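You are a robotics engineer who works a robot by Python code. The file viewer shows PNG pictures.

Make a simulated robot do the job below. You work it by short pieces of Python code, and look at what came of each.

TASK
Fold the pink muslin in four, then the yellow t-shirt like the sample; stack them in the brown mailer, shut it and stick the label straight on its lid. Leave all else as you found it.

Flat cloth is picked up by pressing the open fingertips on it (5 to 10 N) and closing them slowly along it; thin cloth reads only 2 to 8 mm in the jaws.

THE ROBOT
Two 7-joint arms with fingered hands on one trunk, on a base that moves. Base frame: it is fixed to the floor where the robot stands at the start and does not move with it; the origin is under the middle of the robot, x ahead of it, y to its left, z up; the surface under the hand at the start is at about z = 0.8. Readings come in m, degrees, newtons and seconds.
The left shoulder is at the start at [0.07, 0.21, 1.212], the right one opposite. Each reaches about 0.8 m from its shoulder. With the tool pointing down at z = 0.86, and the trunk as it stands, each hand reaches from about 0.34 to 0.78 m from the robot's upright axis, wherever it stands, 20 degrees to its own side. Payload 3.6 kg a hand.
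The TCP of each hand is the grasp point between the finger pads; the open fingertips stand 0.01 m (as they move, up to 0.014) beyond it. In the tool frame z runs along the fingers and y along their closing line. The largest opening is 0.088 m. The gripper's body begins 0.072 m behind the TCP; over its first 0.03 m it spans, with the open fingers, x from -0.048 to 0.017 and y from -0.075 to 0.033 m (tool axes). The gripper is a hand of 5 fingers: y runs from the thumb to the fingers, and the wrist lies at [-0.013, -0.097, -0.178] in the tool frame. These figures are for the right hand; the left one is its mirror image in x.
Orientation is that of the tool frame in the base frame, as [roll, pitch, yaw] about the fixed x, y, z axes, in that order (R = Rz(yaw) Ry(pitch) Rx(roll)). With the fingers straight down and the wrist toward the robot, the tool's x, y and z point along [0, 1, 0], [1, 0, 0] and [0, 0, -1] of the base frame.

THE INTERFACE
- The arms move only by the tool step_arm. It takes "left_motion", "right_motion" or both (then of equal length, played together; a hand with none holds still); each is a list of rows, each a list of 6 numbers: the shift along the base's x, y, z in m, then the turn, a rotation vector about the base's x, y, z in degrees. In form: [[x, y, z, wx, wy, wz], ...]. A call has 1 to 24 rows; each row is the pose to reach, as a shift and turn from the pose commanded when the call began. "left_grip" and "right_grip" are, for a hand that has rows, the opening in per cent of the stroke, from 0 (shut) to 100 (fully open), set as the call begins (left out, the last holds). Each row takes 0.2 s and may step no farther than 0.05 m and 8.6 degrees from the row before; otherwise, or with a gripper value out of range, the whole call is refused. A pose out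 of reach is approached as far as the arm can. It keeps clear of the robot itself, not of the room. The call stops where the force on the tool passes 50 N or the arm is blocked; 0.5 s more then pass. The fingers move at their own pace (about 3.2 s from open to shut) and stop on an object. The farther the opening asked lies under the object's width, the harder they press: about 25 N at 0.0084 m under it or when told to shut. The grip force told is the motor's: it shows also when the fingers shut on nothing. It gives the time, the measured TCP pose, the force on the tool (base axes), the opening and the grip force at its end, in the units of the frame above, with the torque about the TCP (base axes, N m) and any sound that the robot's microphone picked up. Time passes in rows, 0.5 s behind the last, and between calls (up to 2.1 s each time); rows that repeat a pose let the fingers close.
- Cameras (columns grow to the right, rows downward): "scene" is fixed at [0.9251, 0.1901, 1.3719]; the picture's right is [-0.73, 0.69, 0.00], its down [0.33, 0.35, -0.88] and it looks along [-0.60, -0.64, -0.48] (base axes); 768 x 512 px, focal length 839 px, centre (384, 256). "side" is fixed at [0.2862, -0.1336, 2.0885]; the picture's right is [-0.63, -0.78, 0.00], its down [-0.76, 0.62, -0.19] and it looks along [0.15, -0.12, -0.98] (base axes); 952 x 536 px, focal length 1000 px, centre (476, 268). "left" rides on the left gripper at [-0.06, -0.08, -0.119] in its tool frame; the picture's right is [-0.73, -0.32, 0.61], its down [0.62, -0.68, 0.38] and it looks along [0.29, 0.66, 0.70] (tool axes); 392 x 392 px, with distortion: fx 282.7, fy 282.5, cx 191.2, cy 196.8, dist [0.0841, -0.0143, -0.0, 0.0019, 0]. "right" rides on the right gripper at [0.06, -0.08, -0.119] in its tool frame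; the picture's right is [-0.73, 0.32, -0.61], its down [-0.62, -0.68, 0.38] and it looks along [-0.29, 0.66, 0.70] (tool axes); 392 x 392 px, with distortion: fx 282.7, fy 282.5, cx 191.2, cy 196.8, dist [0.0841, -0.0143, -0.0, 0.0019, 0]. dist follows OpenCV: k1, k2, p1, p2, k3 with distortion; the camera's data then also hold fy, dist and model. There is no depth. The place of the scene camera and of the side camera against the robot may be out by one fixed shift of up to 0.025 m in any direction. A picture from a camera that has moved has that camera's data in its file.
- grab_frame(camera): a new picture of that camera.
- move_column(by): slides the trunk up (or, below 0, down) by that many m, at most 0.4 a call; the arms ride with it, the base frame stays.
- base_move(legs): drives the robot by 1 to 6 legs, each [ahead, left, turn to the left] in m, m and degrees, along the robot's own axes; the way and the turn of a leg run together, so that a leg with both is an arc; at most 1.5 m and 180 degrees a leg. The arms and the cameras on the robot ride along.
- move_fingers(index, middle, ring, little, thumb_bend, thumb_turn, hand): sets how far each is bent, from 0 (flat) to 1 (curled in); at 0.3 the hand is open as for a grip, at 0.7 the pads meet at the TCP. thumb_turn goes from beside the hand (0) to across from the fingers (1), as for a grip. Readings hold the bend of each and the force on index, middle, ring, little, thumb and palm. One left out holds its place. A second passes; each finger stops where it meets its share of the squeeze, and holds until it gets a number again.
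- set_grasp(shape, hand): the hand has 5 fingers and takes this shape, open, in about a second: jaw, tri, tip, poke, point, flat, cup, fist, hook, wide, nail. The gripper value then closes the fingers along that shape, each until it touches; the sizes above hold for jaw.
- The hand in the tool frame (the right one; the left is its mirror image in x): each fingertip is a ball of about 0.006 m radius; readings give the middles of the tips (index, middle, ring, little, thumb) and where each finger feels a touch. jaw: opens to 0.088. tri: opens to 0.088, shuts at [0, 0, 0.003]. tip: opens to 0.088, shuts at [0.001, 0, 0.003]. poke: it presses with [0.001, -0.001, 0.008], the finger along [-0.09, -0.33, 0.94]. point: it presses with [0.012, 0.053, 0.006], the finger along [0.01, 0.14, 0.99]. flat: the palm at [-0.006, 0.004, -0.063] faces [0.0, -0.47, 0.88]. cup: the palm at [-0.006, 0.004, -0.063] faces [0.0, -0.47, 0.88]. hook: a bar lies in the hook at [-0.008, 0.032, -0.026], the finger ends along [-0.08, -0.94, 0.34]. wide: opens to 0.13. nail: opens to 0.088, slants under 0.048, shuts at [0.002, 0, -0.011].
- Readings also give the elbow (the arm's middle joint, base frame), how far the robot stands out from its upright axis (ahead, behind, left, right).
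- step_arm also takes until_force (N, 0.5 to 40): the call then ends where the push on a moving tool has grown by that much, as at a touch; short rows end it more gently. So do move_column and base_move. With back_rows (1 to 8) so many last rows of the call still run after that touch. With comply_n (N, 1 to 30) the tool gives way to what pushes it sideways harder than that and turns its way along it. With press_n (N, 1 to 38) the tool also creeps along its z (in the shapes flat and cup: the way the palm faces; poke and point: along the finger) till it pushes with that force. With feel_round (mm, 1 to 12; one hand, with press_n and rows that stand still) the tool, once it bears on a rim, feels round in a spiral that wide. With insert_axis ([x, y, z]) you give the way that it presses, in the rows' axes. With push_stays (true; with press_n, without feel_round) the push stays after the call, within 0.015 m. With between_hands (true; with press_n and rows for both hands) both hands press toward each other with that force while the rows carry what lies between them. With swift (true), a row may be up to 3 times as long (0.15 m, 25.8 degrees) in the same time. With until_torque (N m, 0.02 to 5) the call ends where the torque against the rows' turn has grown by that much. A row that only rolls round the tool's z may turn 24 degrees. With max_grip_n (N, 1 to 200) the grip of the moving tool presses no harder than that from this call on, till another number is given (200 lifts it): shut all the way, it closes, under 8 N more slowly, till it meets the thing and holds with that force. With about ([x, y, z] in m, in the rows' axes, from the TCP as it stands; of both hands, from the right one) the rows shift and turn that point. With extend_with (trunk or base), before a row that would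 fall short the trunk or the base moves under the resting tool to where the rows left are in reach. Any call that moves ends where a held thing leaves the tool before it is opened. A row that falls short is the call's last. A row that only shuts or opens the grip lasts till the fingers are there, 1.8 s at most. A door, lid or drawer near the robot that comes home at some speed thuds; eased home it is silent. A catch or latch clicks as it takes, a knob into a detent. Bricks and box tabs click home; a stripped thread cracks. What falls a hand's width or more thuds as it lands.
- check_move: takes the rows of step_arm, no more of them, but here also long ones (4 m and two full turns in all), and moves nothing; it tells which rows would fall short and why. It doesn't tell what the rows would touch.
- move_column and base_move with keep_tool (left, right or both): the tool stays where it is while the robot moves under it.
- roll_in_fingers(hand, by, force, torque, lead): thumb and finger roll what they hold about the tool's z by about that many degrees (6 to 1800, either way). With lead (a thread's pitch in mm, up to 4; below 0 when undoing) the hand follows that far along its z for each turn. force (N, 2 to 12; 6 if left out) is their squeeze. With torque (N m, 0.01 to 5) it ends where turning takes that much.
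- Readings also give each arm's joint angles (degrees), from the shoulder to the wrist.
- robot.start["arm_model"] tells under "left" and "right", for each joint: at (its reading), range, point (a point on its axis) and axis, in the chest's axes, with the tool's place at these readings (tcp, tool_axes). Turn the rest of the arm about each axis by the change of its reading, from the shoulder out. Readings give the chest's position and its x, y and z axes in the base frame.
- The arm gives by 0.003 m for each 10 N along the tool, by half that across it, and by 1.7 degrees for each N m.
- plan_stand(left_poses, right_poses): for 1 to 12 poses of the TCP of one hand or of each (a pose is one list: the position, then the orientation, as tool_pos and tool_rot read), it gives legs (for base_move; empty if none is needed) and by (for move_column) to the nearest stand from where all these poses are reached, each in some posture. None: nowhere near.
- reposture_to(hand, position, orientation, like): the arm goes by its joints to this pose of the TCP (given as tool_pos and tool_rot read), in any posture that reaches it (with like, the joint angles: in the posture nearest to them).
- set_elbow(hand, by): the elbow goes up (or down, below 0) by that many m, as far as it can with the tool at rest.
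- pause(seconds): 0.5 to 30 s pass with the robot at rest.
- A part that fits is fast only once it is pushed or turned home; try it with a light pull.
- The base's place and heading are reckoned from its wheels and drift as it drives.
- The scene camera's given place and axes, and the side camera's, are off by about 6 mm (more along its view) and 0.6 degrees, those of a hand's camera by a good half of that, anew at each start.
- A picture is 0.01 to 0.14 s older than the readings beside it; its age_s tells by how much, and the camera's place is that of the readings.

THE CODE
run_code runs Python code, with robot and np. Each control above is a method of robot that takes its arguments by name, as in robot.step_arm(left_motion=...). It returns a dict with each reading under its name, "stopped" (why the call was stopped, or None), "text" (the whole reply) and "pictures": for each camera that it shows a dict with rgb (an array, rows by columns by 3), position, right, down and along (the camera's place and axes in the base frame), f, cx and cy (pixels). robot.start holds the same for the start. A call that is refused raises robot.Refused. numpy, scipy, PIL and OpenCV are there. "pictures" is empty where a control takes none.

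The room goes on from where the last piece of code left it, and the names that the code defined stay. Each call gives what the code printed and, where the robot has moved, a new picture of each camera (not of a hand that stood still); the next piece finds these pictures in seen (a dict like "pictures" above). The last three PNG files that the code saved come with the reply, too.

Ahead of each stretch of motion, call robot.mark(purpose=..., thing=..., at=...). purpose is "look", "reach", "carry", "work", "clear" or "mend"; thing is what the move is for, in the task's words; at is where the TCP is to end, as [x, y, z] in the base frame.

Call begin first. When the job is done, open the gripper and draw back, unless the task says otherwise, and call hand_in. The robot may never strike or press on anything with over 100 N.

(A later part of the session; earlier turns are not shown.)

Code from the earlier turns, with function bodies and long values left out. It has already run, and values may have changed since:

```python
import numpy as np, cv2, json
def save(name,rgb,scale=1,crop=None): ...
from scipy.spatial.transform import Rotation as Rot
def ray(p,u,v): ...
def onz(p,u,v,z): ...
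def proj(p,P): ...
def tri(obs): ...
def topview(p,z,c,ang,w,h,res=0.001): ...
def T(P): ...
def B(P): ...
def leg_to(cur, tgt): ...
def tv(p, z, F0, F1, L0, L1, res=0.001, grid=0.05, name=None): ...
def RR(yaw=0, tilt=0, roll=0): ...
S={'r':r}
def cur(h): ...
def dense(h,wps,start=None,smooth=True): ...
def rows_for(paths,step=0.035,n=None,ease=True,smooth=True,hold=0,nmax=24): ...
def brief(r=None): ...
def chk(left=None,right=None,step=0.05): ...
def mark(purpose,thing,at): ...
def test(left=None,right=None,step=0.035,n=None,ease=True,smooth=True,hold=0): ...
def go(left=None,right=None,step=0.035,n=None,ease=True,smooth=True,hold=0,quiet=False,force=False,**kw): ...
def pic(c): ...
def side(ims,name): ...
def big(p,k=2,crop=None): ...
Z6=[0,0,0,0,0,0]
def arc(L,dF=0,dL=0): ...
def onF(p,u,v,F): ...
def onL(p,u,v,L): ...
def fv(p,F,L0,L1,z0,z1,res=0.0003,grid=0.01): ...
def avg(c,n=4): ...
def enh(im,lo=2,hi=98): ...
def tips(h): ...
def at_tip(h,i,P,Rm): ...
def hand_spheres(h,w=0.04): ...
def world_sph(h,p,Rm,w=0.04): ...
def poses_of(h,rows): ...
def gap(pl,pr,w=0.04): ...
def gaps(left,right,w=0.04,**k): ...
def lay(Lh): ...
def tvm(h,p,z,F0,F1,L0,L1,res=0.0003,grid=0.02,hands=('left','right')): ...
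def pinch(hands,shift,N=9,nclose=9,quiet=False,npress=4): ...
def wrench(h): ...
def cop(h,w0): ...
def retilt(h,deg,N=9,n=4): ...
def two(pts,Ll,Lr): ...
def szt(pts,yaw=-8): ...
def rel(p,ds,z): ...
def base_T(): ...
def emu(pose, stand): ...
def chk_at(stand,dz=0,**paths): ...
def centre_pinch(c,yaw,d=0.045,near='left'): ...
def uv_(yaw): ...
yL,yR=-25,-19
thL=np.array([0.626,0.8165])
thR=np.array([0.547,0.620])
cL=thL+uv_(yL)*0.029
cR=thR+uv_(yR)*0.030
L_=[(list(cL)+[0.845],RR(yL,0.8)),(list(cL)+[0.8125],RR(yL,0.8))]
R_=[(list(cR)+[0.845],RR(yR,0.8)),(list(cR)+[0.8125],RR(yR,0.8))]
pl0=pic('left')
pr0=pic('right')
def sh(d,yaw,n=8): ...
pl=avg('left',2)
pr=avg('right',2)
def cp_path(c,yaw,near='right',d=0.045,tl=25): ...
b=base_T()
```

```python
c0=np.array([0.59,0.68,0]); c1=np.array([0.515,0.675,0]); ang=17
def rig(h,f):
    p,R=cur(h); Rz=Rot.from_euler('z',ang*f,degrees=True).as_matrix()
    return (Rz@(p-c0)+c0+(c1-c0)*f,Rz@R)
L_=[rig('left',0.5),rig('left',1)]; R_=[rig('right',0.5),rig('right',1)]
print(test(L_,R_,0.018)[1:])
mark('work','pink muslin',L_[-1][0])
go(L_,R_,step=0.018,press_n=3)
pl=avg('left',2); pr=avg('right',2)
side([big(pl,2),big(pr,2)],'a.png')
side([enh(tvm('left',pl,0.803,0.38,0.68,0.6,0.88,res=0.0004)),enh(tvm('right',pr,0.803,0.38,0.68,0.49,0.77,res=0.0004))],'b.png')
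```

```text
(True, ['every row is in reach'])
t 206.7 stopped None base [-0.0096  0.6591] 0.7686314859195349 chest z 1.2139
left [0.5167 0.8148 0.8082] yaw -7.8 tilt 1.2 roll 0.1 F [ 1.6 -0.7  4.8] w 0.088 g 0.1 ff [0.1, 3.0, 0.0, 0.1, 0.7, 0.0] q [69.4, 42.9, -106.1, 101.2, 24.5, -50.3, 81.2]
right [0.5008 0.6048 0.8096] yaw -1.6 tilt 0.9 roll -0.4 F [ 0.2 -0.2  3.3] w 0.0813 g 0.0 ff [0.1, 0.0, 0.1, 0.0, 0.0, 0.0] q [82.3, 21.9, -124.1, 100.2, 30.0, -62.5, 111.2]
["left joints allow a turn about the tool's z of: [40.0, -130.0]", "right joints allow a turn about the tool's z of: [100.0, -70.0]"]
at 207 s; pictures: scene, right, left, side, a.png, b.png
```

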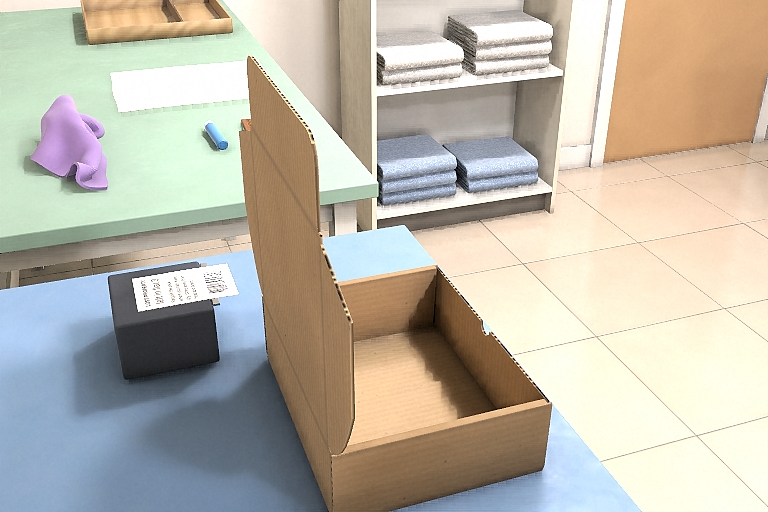

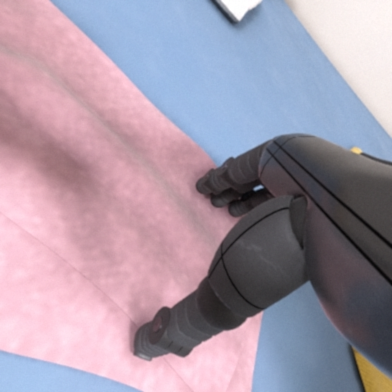

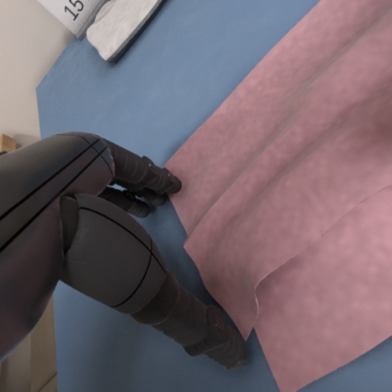

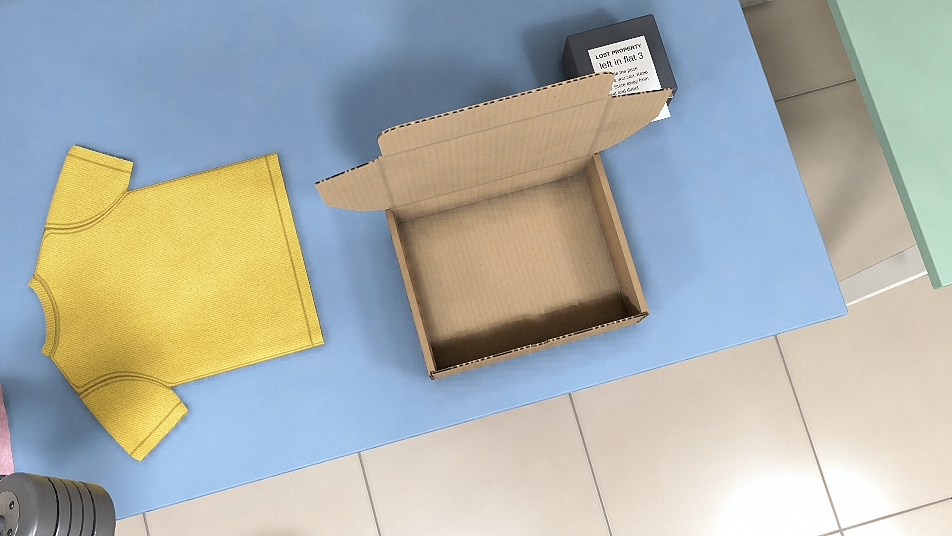

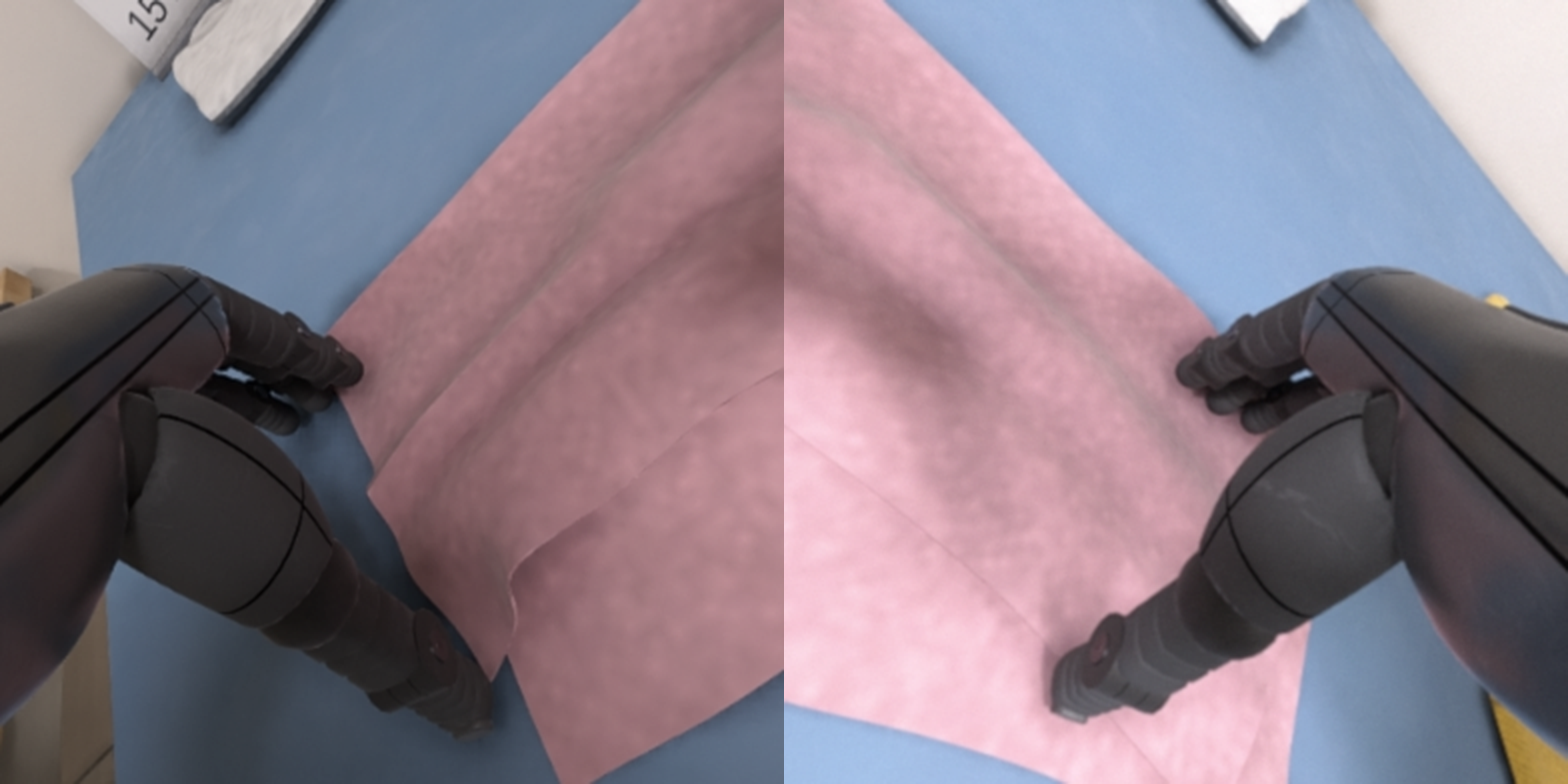

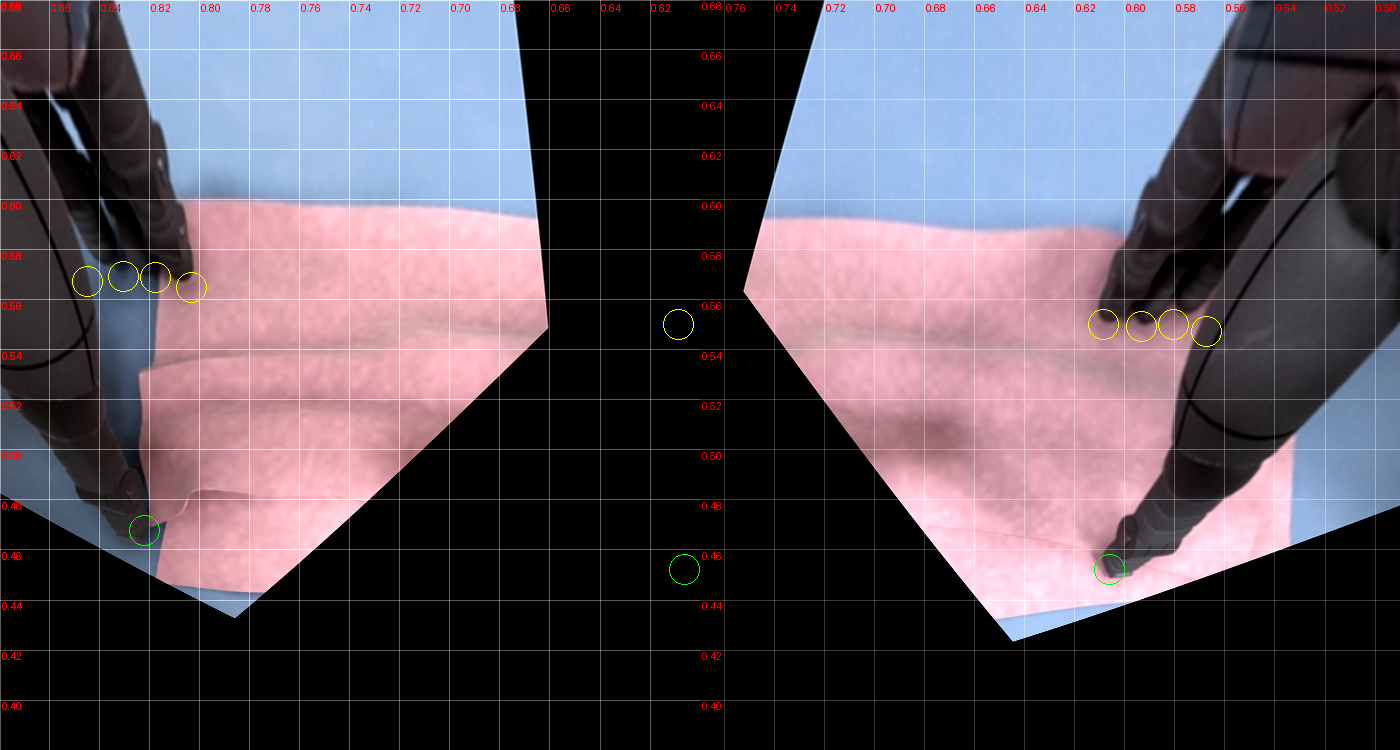

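```python
pL,RL=cur('left'); pR,RRr=cur('right')
qL=[0.487,0.675]; qR=[0.573,0.675]
L_=[([pL[0],pL[1],0.835],RR(-12,0.5)),([0.495,0.77,0.86],RR(-55,0.5)),(qL+[0.84],RR(-90,0.6)),(qL+[0.8135],RR(-90,0.6))]
R_=[([pR[0],pR[1],0.835],RR(3,0.5)),([0.555,0.60,0.86],RR(52,0.5)),(qR+[0.84],RR(90,0.6)),(qR+[0.8135],RR(90,0.6))]
print(test(L_,R_,0.04)[1:],gaps(L_,R_,w=0.06,step=0.04))
```

```text
(True, ['every row is in reach']) [0.053, 0.065, 0.081, 0.101, 0.12, 0.131, 0.121, 0.113, 0.105, 0.092, 0.061, 0.027, 0.019, 0.017, 0.021, 0.021, 0.021]
at 208 s; pictures: scene, side
```

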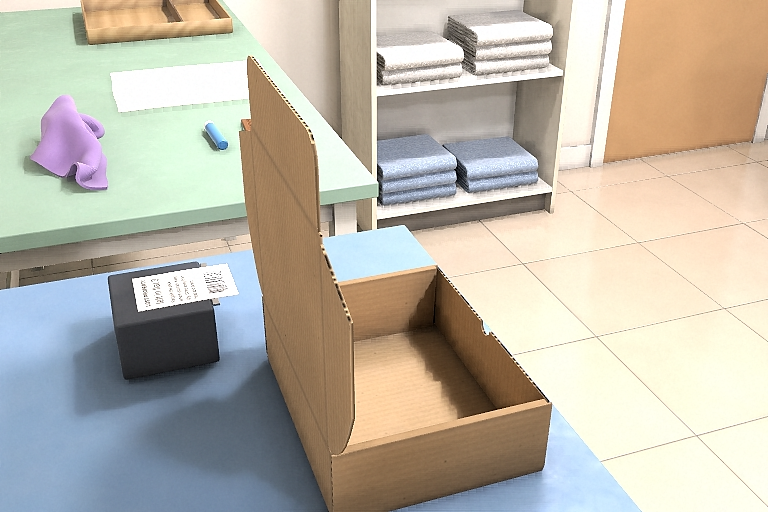

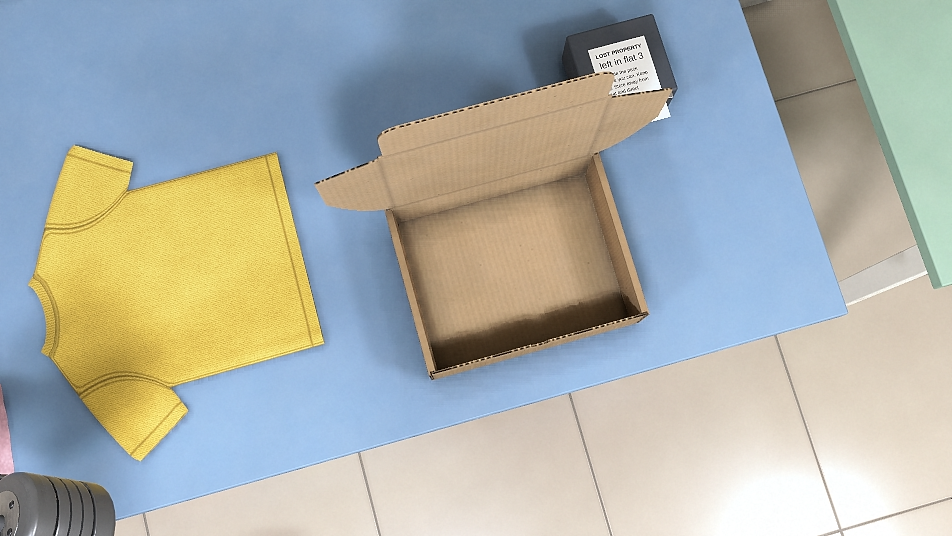

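```python
rows,ok,t=test(L_,R_,0.04)
for k in rows:
    rows[k]=rows[k][1:]
    print(np.round(rows[k][:3],3))
mark('reach','pink muslin',L_[-1][0])
S['r']=robot.step_arm(**rows,left_grip=55,right_grip=55); brief()
S['r']=robot.step_arm(left_motion=[Z6]*3,right_motion=[Z6]*3,press_n=6); brief()
pl=avg('left',2); pr=avg('right',2)
side([big(pl,2),big(pr,2)],'a.png')
side([enh(tvm('left',pl,0.803,0.38,0.68,0.52,0.84,res=0.0004)),enh(tvm('right',pr,0.803,0.38,0.68,0.52,0.84,res=0.0004))],'b.png')
```

```text
[[ -0.     -0.      0.028   0.307   0.637  -5.223]
 [ -0.001  -0.001   0.034   0.333   0.625  -9.884]
 [ -0.005  -0.003   0.04    0.364   0.609 -15.685]]
[[ 0.    -0.     0.027  0.521  0.22   5.832]
 [ 0.002 -0.001  0.033  0.511  0.245 11.143]
 [ 0.007 -0.004  0.038  0.497  0.274 17.754]]
t 212.0 stopped None base [-0.0096  0.6591] 0.7686314859195349 chest z 1.2137
left [0.4873 0.6757 0.8109] yaw -89.7 tilt 0.3 roll -0.2 F [ 0.4 -1.   1.6] w 0.0477 g 0.1 ff [0.0, 0.0, 0.0, 0.1, 0.0, 0.1] q [73.9, 24.5, -107.8, 78.3, 112.9, -35.3, -54.6]
right [0.574  0.6743 0.8119] yaw 89.6 tilt 0.3 roll 0.3 F [-0.7 -0.3  0.8] w 0.0477 g 0.1 ff [0.1, 0.0, 0.0, 0.1, 0.0, 0.0] q [69.5, 8.8, -97.4, 42.9, 121.9, -50.3, -72.8]
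["left joints allow a turn about the tool's z of: [60.0, -10.0]", "right joints allow a turn about the tool's z of: [30.0, -10.0]"]
t 213.2 stopped None base [-0.0096  0.6591] 0.7686314859195349 chest z 1.2139
left [0.4871 0.6756 0.8105] yaw -90.0 tilt 0.3 roll -0.1 F [ 0.3 -1.4  5.3] w 0.0483 g 0.1 ff [0.0, 0.1, 0.0, 0.0, 0.0, 0.0] q [73.6, 24.3, -107.5, 77.6, 113.1, -35.8, -55.4]
right [0.5737 0.6747 0.8101] yaw 89.6 tilt 0.3 roll 0.2 F [-1.7 -0.6  9.5] w 0.0477 g 0.0 ff [0.0, 0.0, 0.1, 0.1, 0.0, 0.0] q [69.0, 8.1, -96.9, 41.2, 122.0, -50.8, -73.7]
["left joints allow a turn about the tool's z of: [60.0, -10.0]", "right joints allow a turn about the tool's z of: [30.0, -10.0]"]
at 213 s; pictures: scene, right, left, side, a.png, b.png
```

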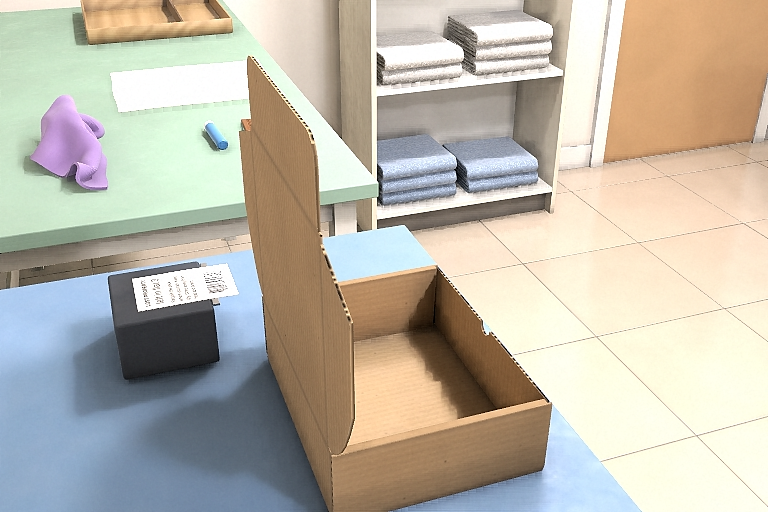

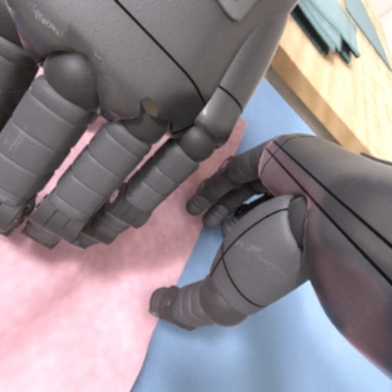

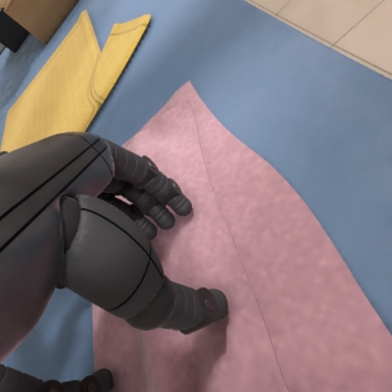

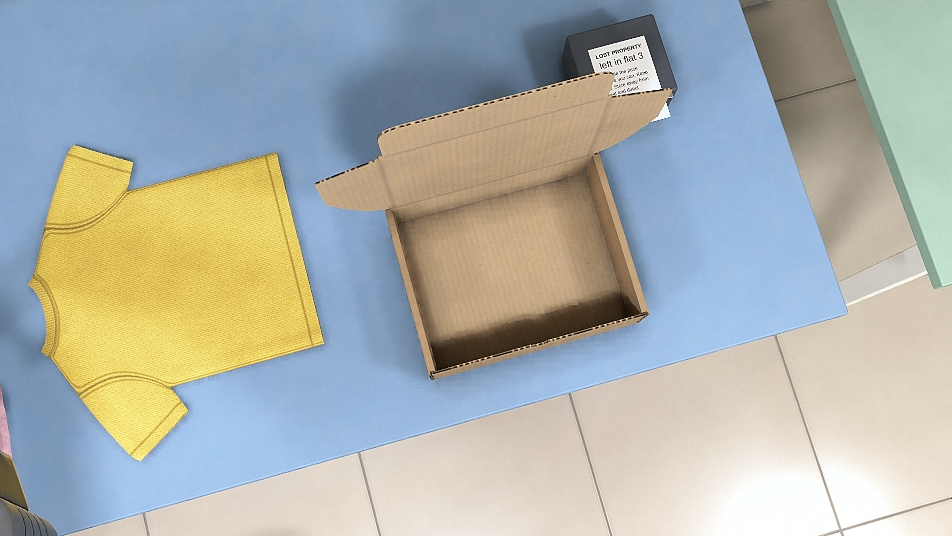

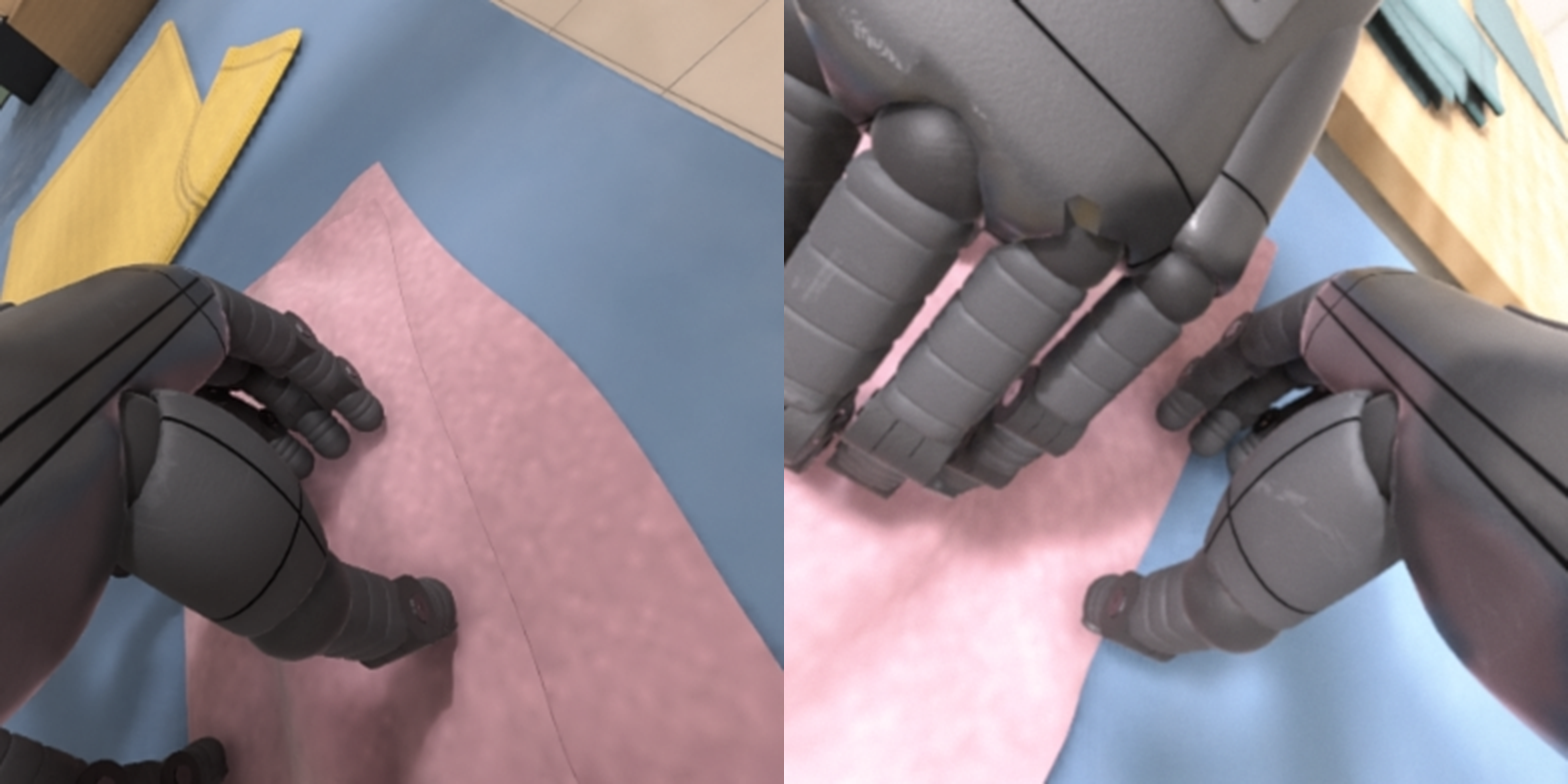

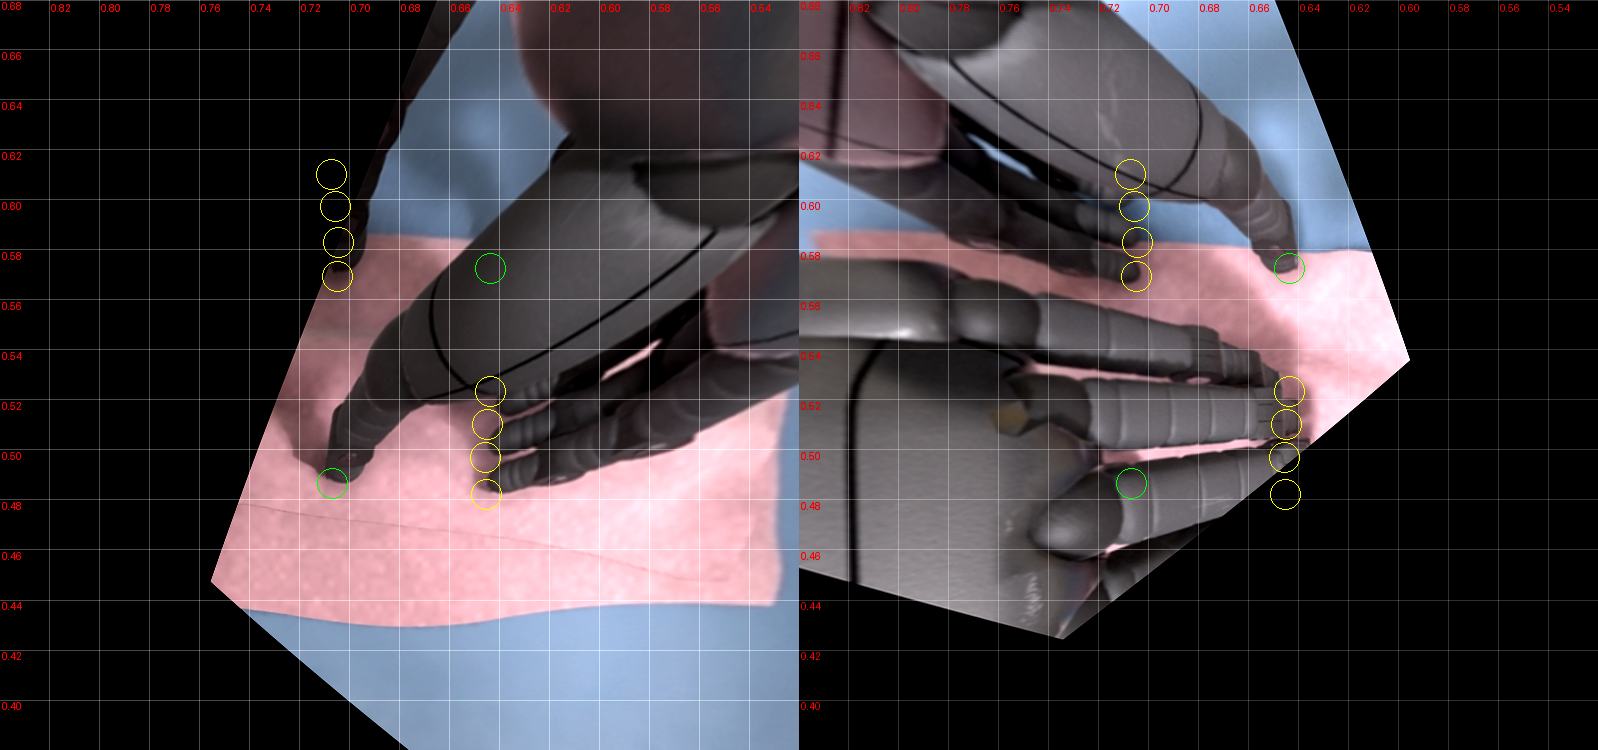

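```python
mark('work','pink muslin',[0.487,0.675,0.86])
S['r']=robot.step_arm(left_motion=[Z6]*9,right_motion=[Z6]*9,left_grip=0,right_grip=0,press_n=6); brief()
pL,RL=cur('left'); pR,RRr=cur('right')
go([([pL[0],pL[1],0.86],RR(-90,0))],[([pR[0],pR[1],0.86],RR(90,0))],step=0.02)
pl=avg('left',2); pr=avg('right',2)
side([big(pl,2),big(pr,2)],'a.png')
```

```text
t 217.7 stopped None base [-0.0096  0.6591] 0.7686314859195349 chest z 1.2138
left [0.4879 0.6755 0.8116] yaw -90.2 tilt 0.3 roll -0.1 F [ 0.4 -0.   5.8] w 0.0 g 25.0 ff [0.0, 0.0, 0.1, 0.1, 0.0, 0.0] q [73.6, 24.3, -107.3, 77.6, 113.1, -36.1, -55.5]
right [0.5733 0.6746 0.8118] yaw 89.6 tilt 0.3 roll 0.3 F [-1.4 -0.5  5.3] w 0.0 g 24.4 ff [0.0, 0.0, 0.0, 0.0, 0.0, 0.1] q [69.2, 8.7, -96.8, 42.4, 121.5, -50.6, -73.0]
["left joints allow a turn about the tool's z of: [60.0, -10.0]", "right joints allow a turn about the tool's z of: [30.0, -10.0]"]
t 218.9 stopped None base [-0.0096  0.6591] 0.7686314859195349 chest z 1.2137
left [0.4877 0.6755 0.8577] yaw -89.7 tilt -0.2 roll 0.0 F [ 0.8 -0.5  0. ] w 0.0 g 25.6 ff [0.0, 0.1, 0.0, 0.0, 0.0, 0.1] q [79.6, 26.9, -107.3, 84.8, 110.7, -37.8, -47.8]
right [0.5734 0.6747 0.8581] yaw 90.1 tilt 0.3 roll 0.3 F [-1.3 -0.6  0.6] w 0.0 g 24.9 ff [0.0, 0.0, 0.1, 0.0, 0.0, 0.0] q [74.2, 13.2, -96.6, 52.7, 118.9, -51.5, -65.3]
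["left joints allow a turn about the tool's z of: [60.0, -10.0]", "right joints allow a turn about the tool's z of: [30.0, -20.0]"]
at 219 s; pictures: scene, right, left, side, a.png
```

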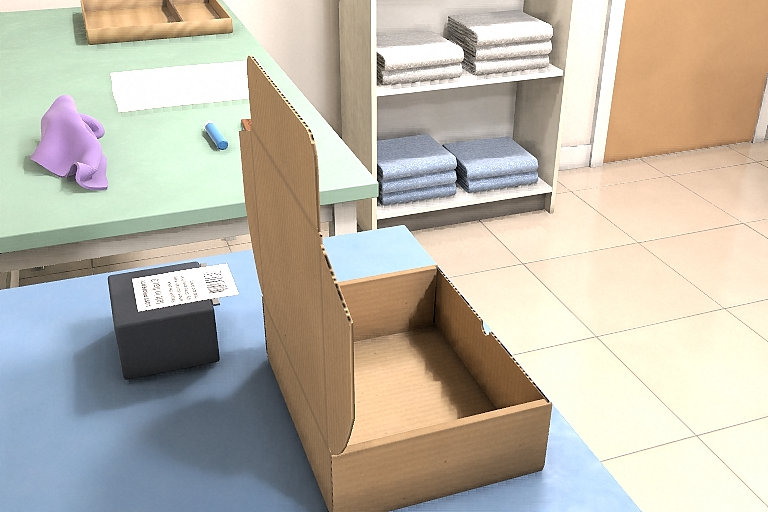

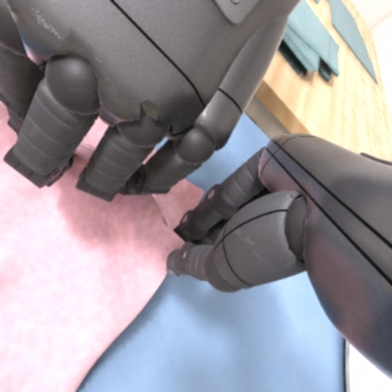

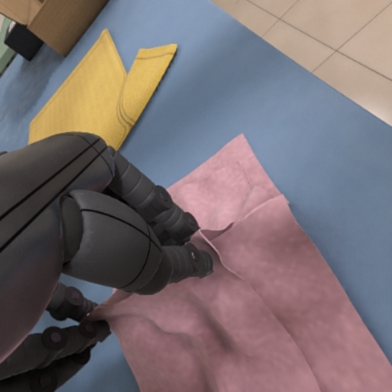

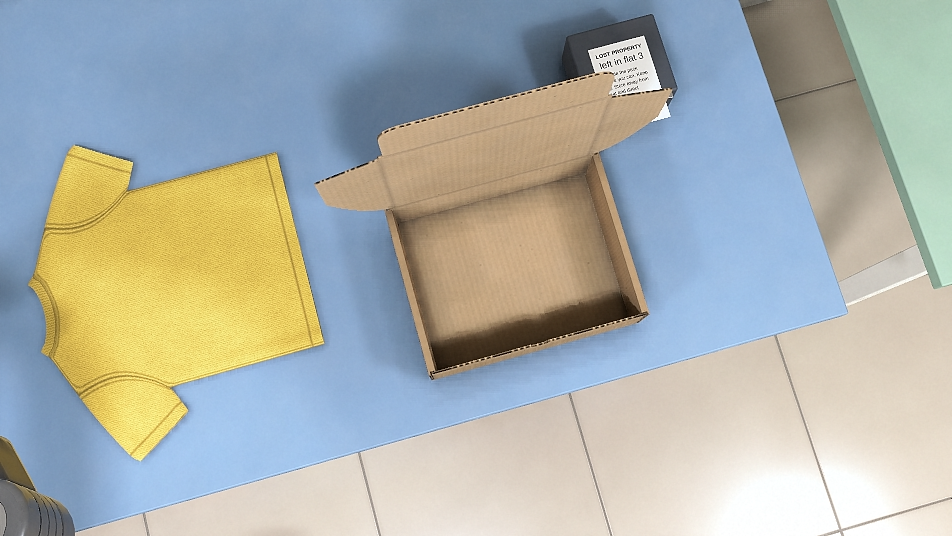

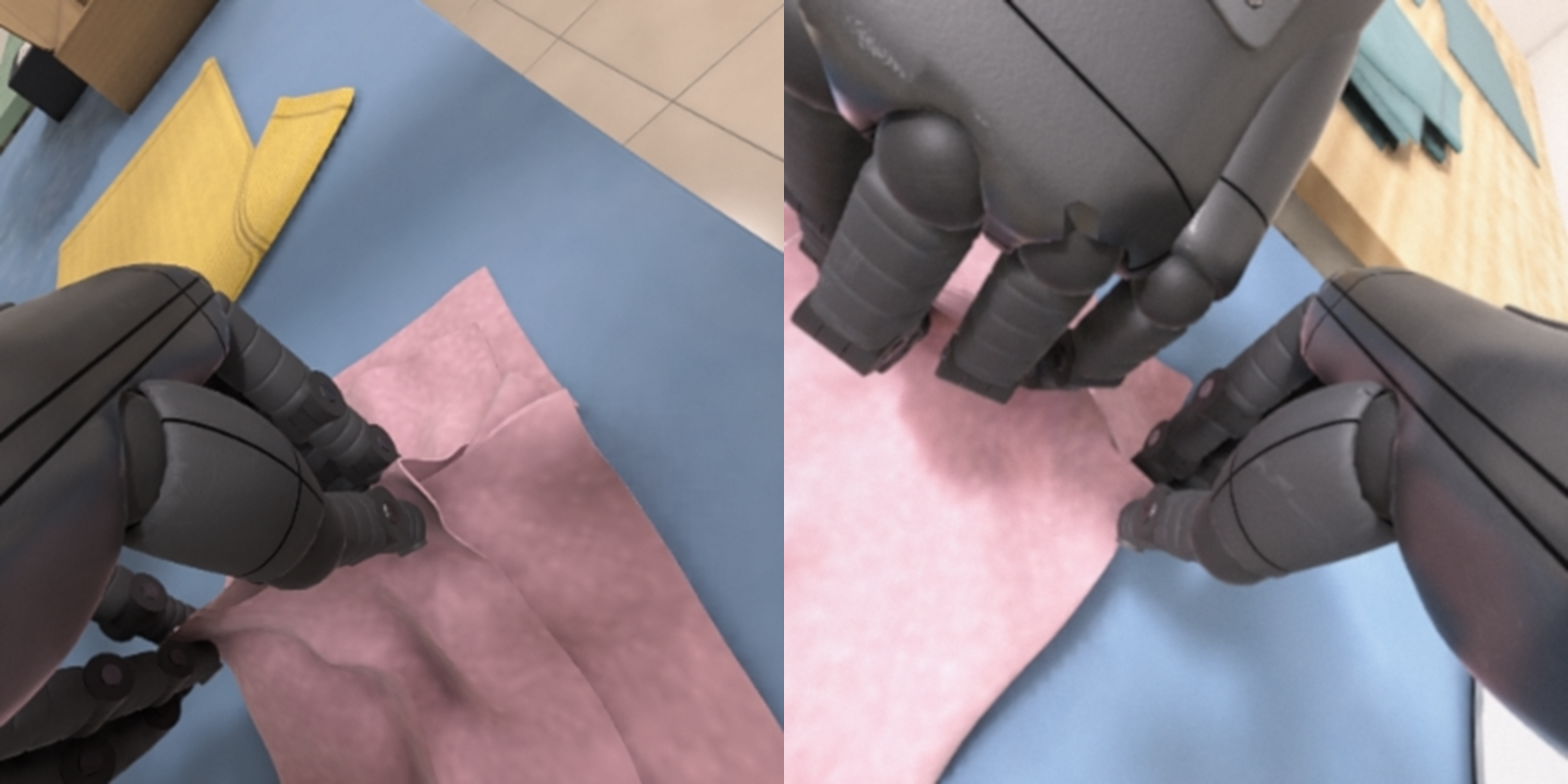

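```python
pl_a=pl
mark('work','pink muslin',[0.487,0.69,0.905])
go([([0.487,0.683,0.905],RR(-90,0))],[([0.573,0.683,0.905],RR(90,0))],step=0.025)
pl=avg('left',2); pr=avg('right',2)
side([big(pl_a,4,(130,110,392,392)),big(pl,4,(130,110,392,392))],'a.png')
```

```text
t 220.1 stopped None base [-0.0096  0.6591] 0.7686314859195349 chest z 1.2139
left [0.4871 0.683  0.9047] yaw -90.2 tilt 0.4 roll -0.1 F [ 0.6 -0.5  0. ] w 0.0 g 25.2 ff [0.0, 0.0, 0.0, 0.0, 0.0, 0.1] q [85.5, 30.0, -107.4, 89.8, 113.6, -40.2, -46.3]
right [0.5728 0.6823 0.9048] yaw 90.1 tilt 0.1 roll -0.1 F [-1.  -0.3  0. ] w 0.0 g 24.9 ff [0.1, 0.0, 0.0, 0.0, 0.0, 0.0] q [79.4, 15.1, -97.0, 59.0, 118.1, -52.5, -58.9]
["left joints allow a turn about the tool's z of: [60.0, -10.0]", "right joints allow a turn about the tool's z of: [30.0, -20.0]"]
at 220 s; pictures: scene, right, left, side
```

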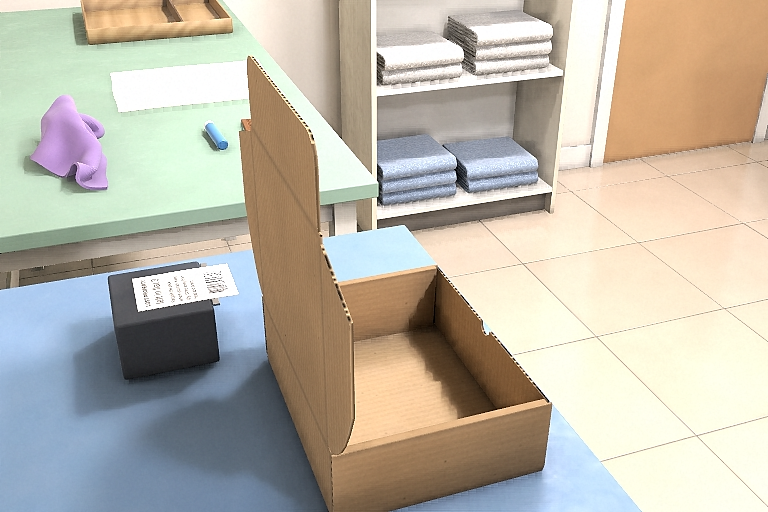

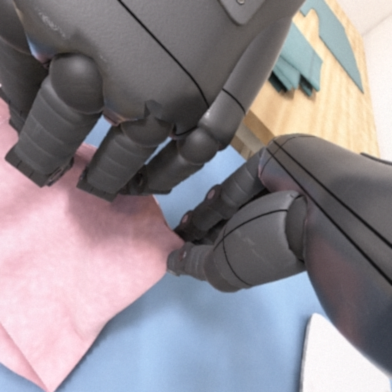

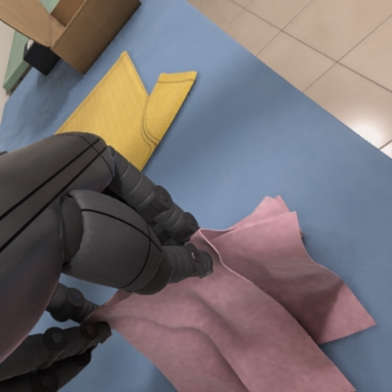

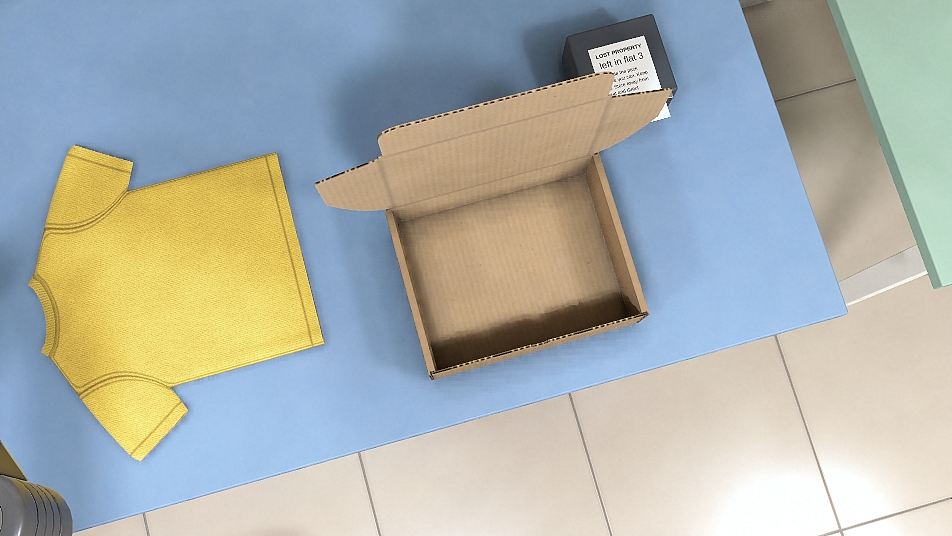

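View a.png

```text
The path a.png is not an absolute path, it should start with `/`. Maybe you meant /a.png?
```

```python
side([big(pl_a,3,(130,110,392,392)),big(pl,3,(130,110,392,392))],'d.png')
for nm,p,px in (('a ridge end',pl_a,(283,196)),('b ridge end',pl,(296,212)),('b left corner',pl,(376,322)),('b right corner',pl,(279,196))):
    print(nm,[np.round(onz(p,*px,z),3) if onz.__code__.co_argcount>=4 else np.round(onz(p,px,z),3) for z in (0.803,0.82,0.84,0.86)])
```

```text
a ridge end [array([0.66 , 0.42 , 0.803]), array([0.663, 0.43 , 0.82 ]), array([0.667, 0.442, 0.84 ]), array([0.671, 0.454, 0.86 ])]
b ridge end [array([0.661, 0.416, 0.803]), array([0.664, 0.425, 0.82 ]), array([0.667, 0.435, 0.84 ]), array([0.67 , 0.446, 0.86 ])]
b left corner [array([0.7  , 0.496, 0.803]), array([0.7  , 0.499, 0.82 ]), array([0.7  , 0.502, 0.84 ]), array([0.7  , 0.505, 0.86 ])]
b right corner [array([0.654, 0.395, 0.803]), array([0.658, 0.405, 0.82 ]), array([0.662, 0.418, 0.84 ]), array([0.665, 0.43 , 0.86 ])]
at 220 s; pictures: d.png
```

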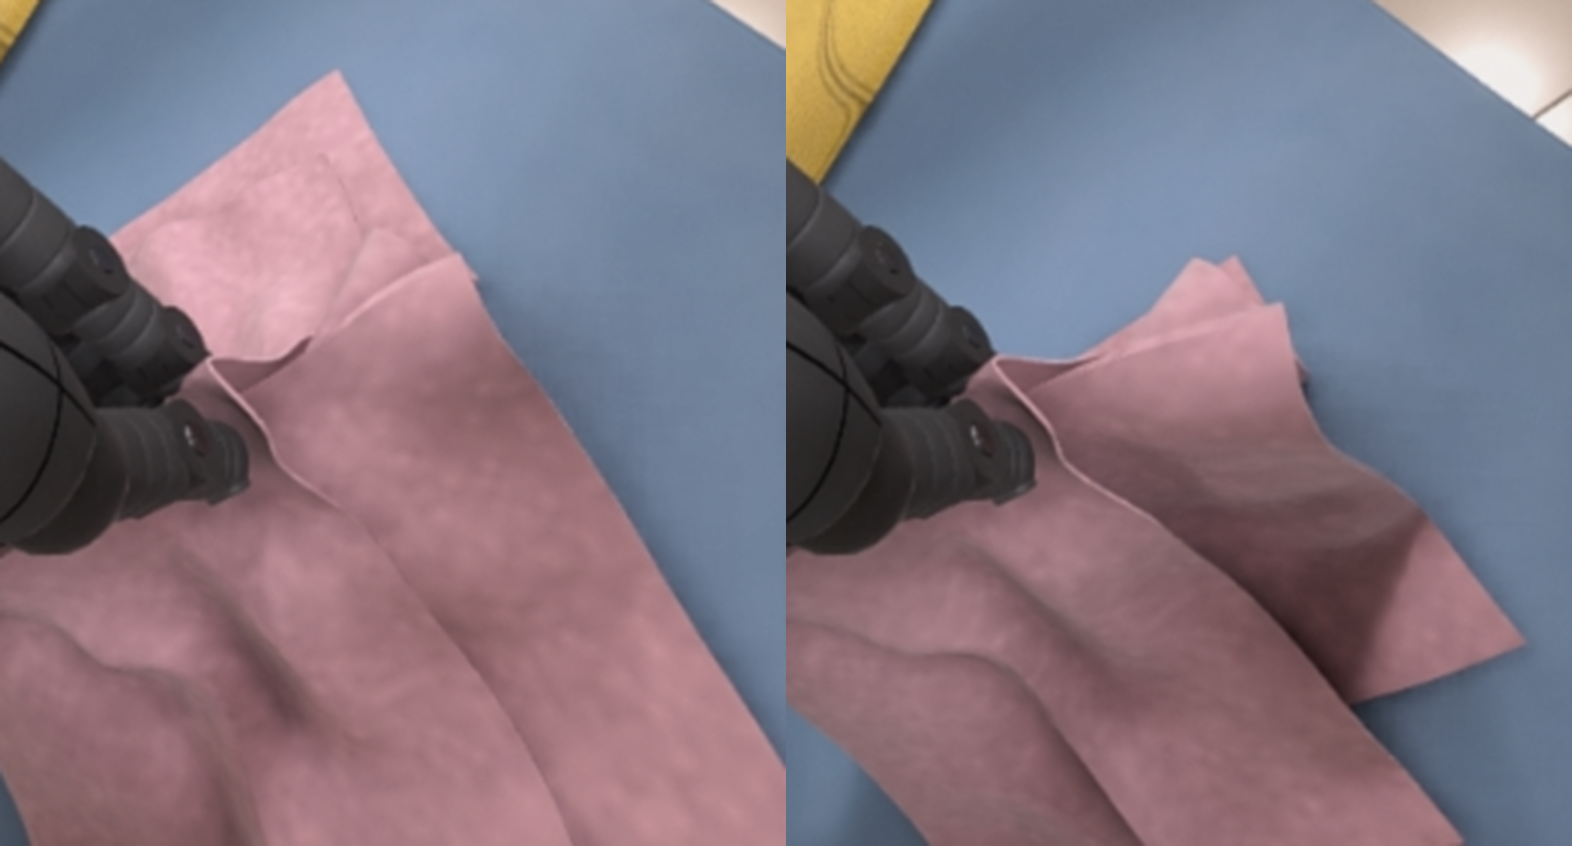

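```python
mark('mend','pink muslin',[0.487,0.675,0.815])
go([([0.487,0.676,0.8155],RR(-90,0.4))],[([0.573,0.675,0.8155],RR(90,0.2))],step=0.018)
pl=avg('left',2); pr=avg('right',2)
side([big(pl,2),big(pr,2)],'a.png')
side([enh(tvm('left',pl,0.803,0.38,0.68,0.52,0.84,res=0.0004)),enh(tvm('right',pr,0.803,0.38,0.68,0.52,0.84,res=0.0004))],'b.png')
```

```text
t 222.0 stopped None base [-0.0095  0.6591] 0.7686314859195349 chest z 1.214
left [0.487  0.6758 0.8164] yaw -89.9 tilt 0.2 roll 0.0 F [ 1.6 -0.7  2.4] w 0.0 g 24.6 ff [0.1, 0.1, 0.0, 0.1, 0.0, 0.1] q [73.9, 25.0, -106.7, 79.3, 111.1, -36.1, -53.3]
right [0.5729 0.6756 0.8153] yaw 90.2 tilt 0.0 roll -0.3 F [-1.8 -0.2  2.3] w 0.0 g 24.8 ff [0.1, 0.0, 0.0, 0.1, 0.0, 0.1] q [69.5, 9.4, -96.4, 44.6, 119.8, -50.3, -71.7]
["left joints allow a turn about the tool's z of: [60.0, -10.0]", "right joints allow a turn about the tool's z of: [20.0, -10.0]"]
at 222 s; pictures: scene, right, left, side, a.png, b.png
```

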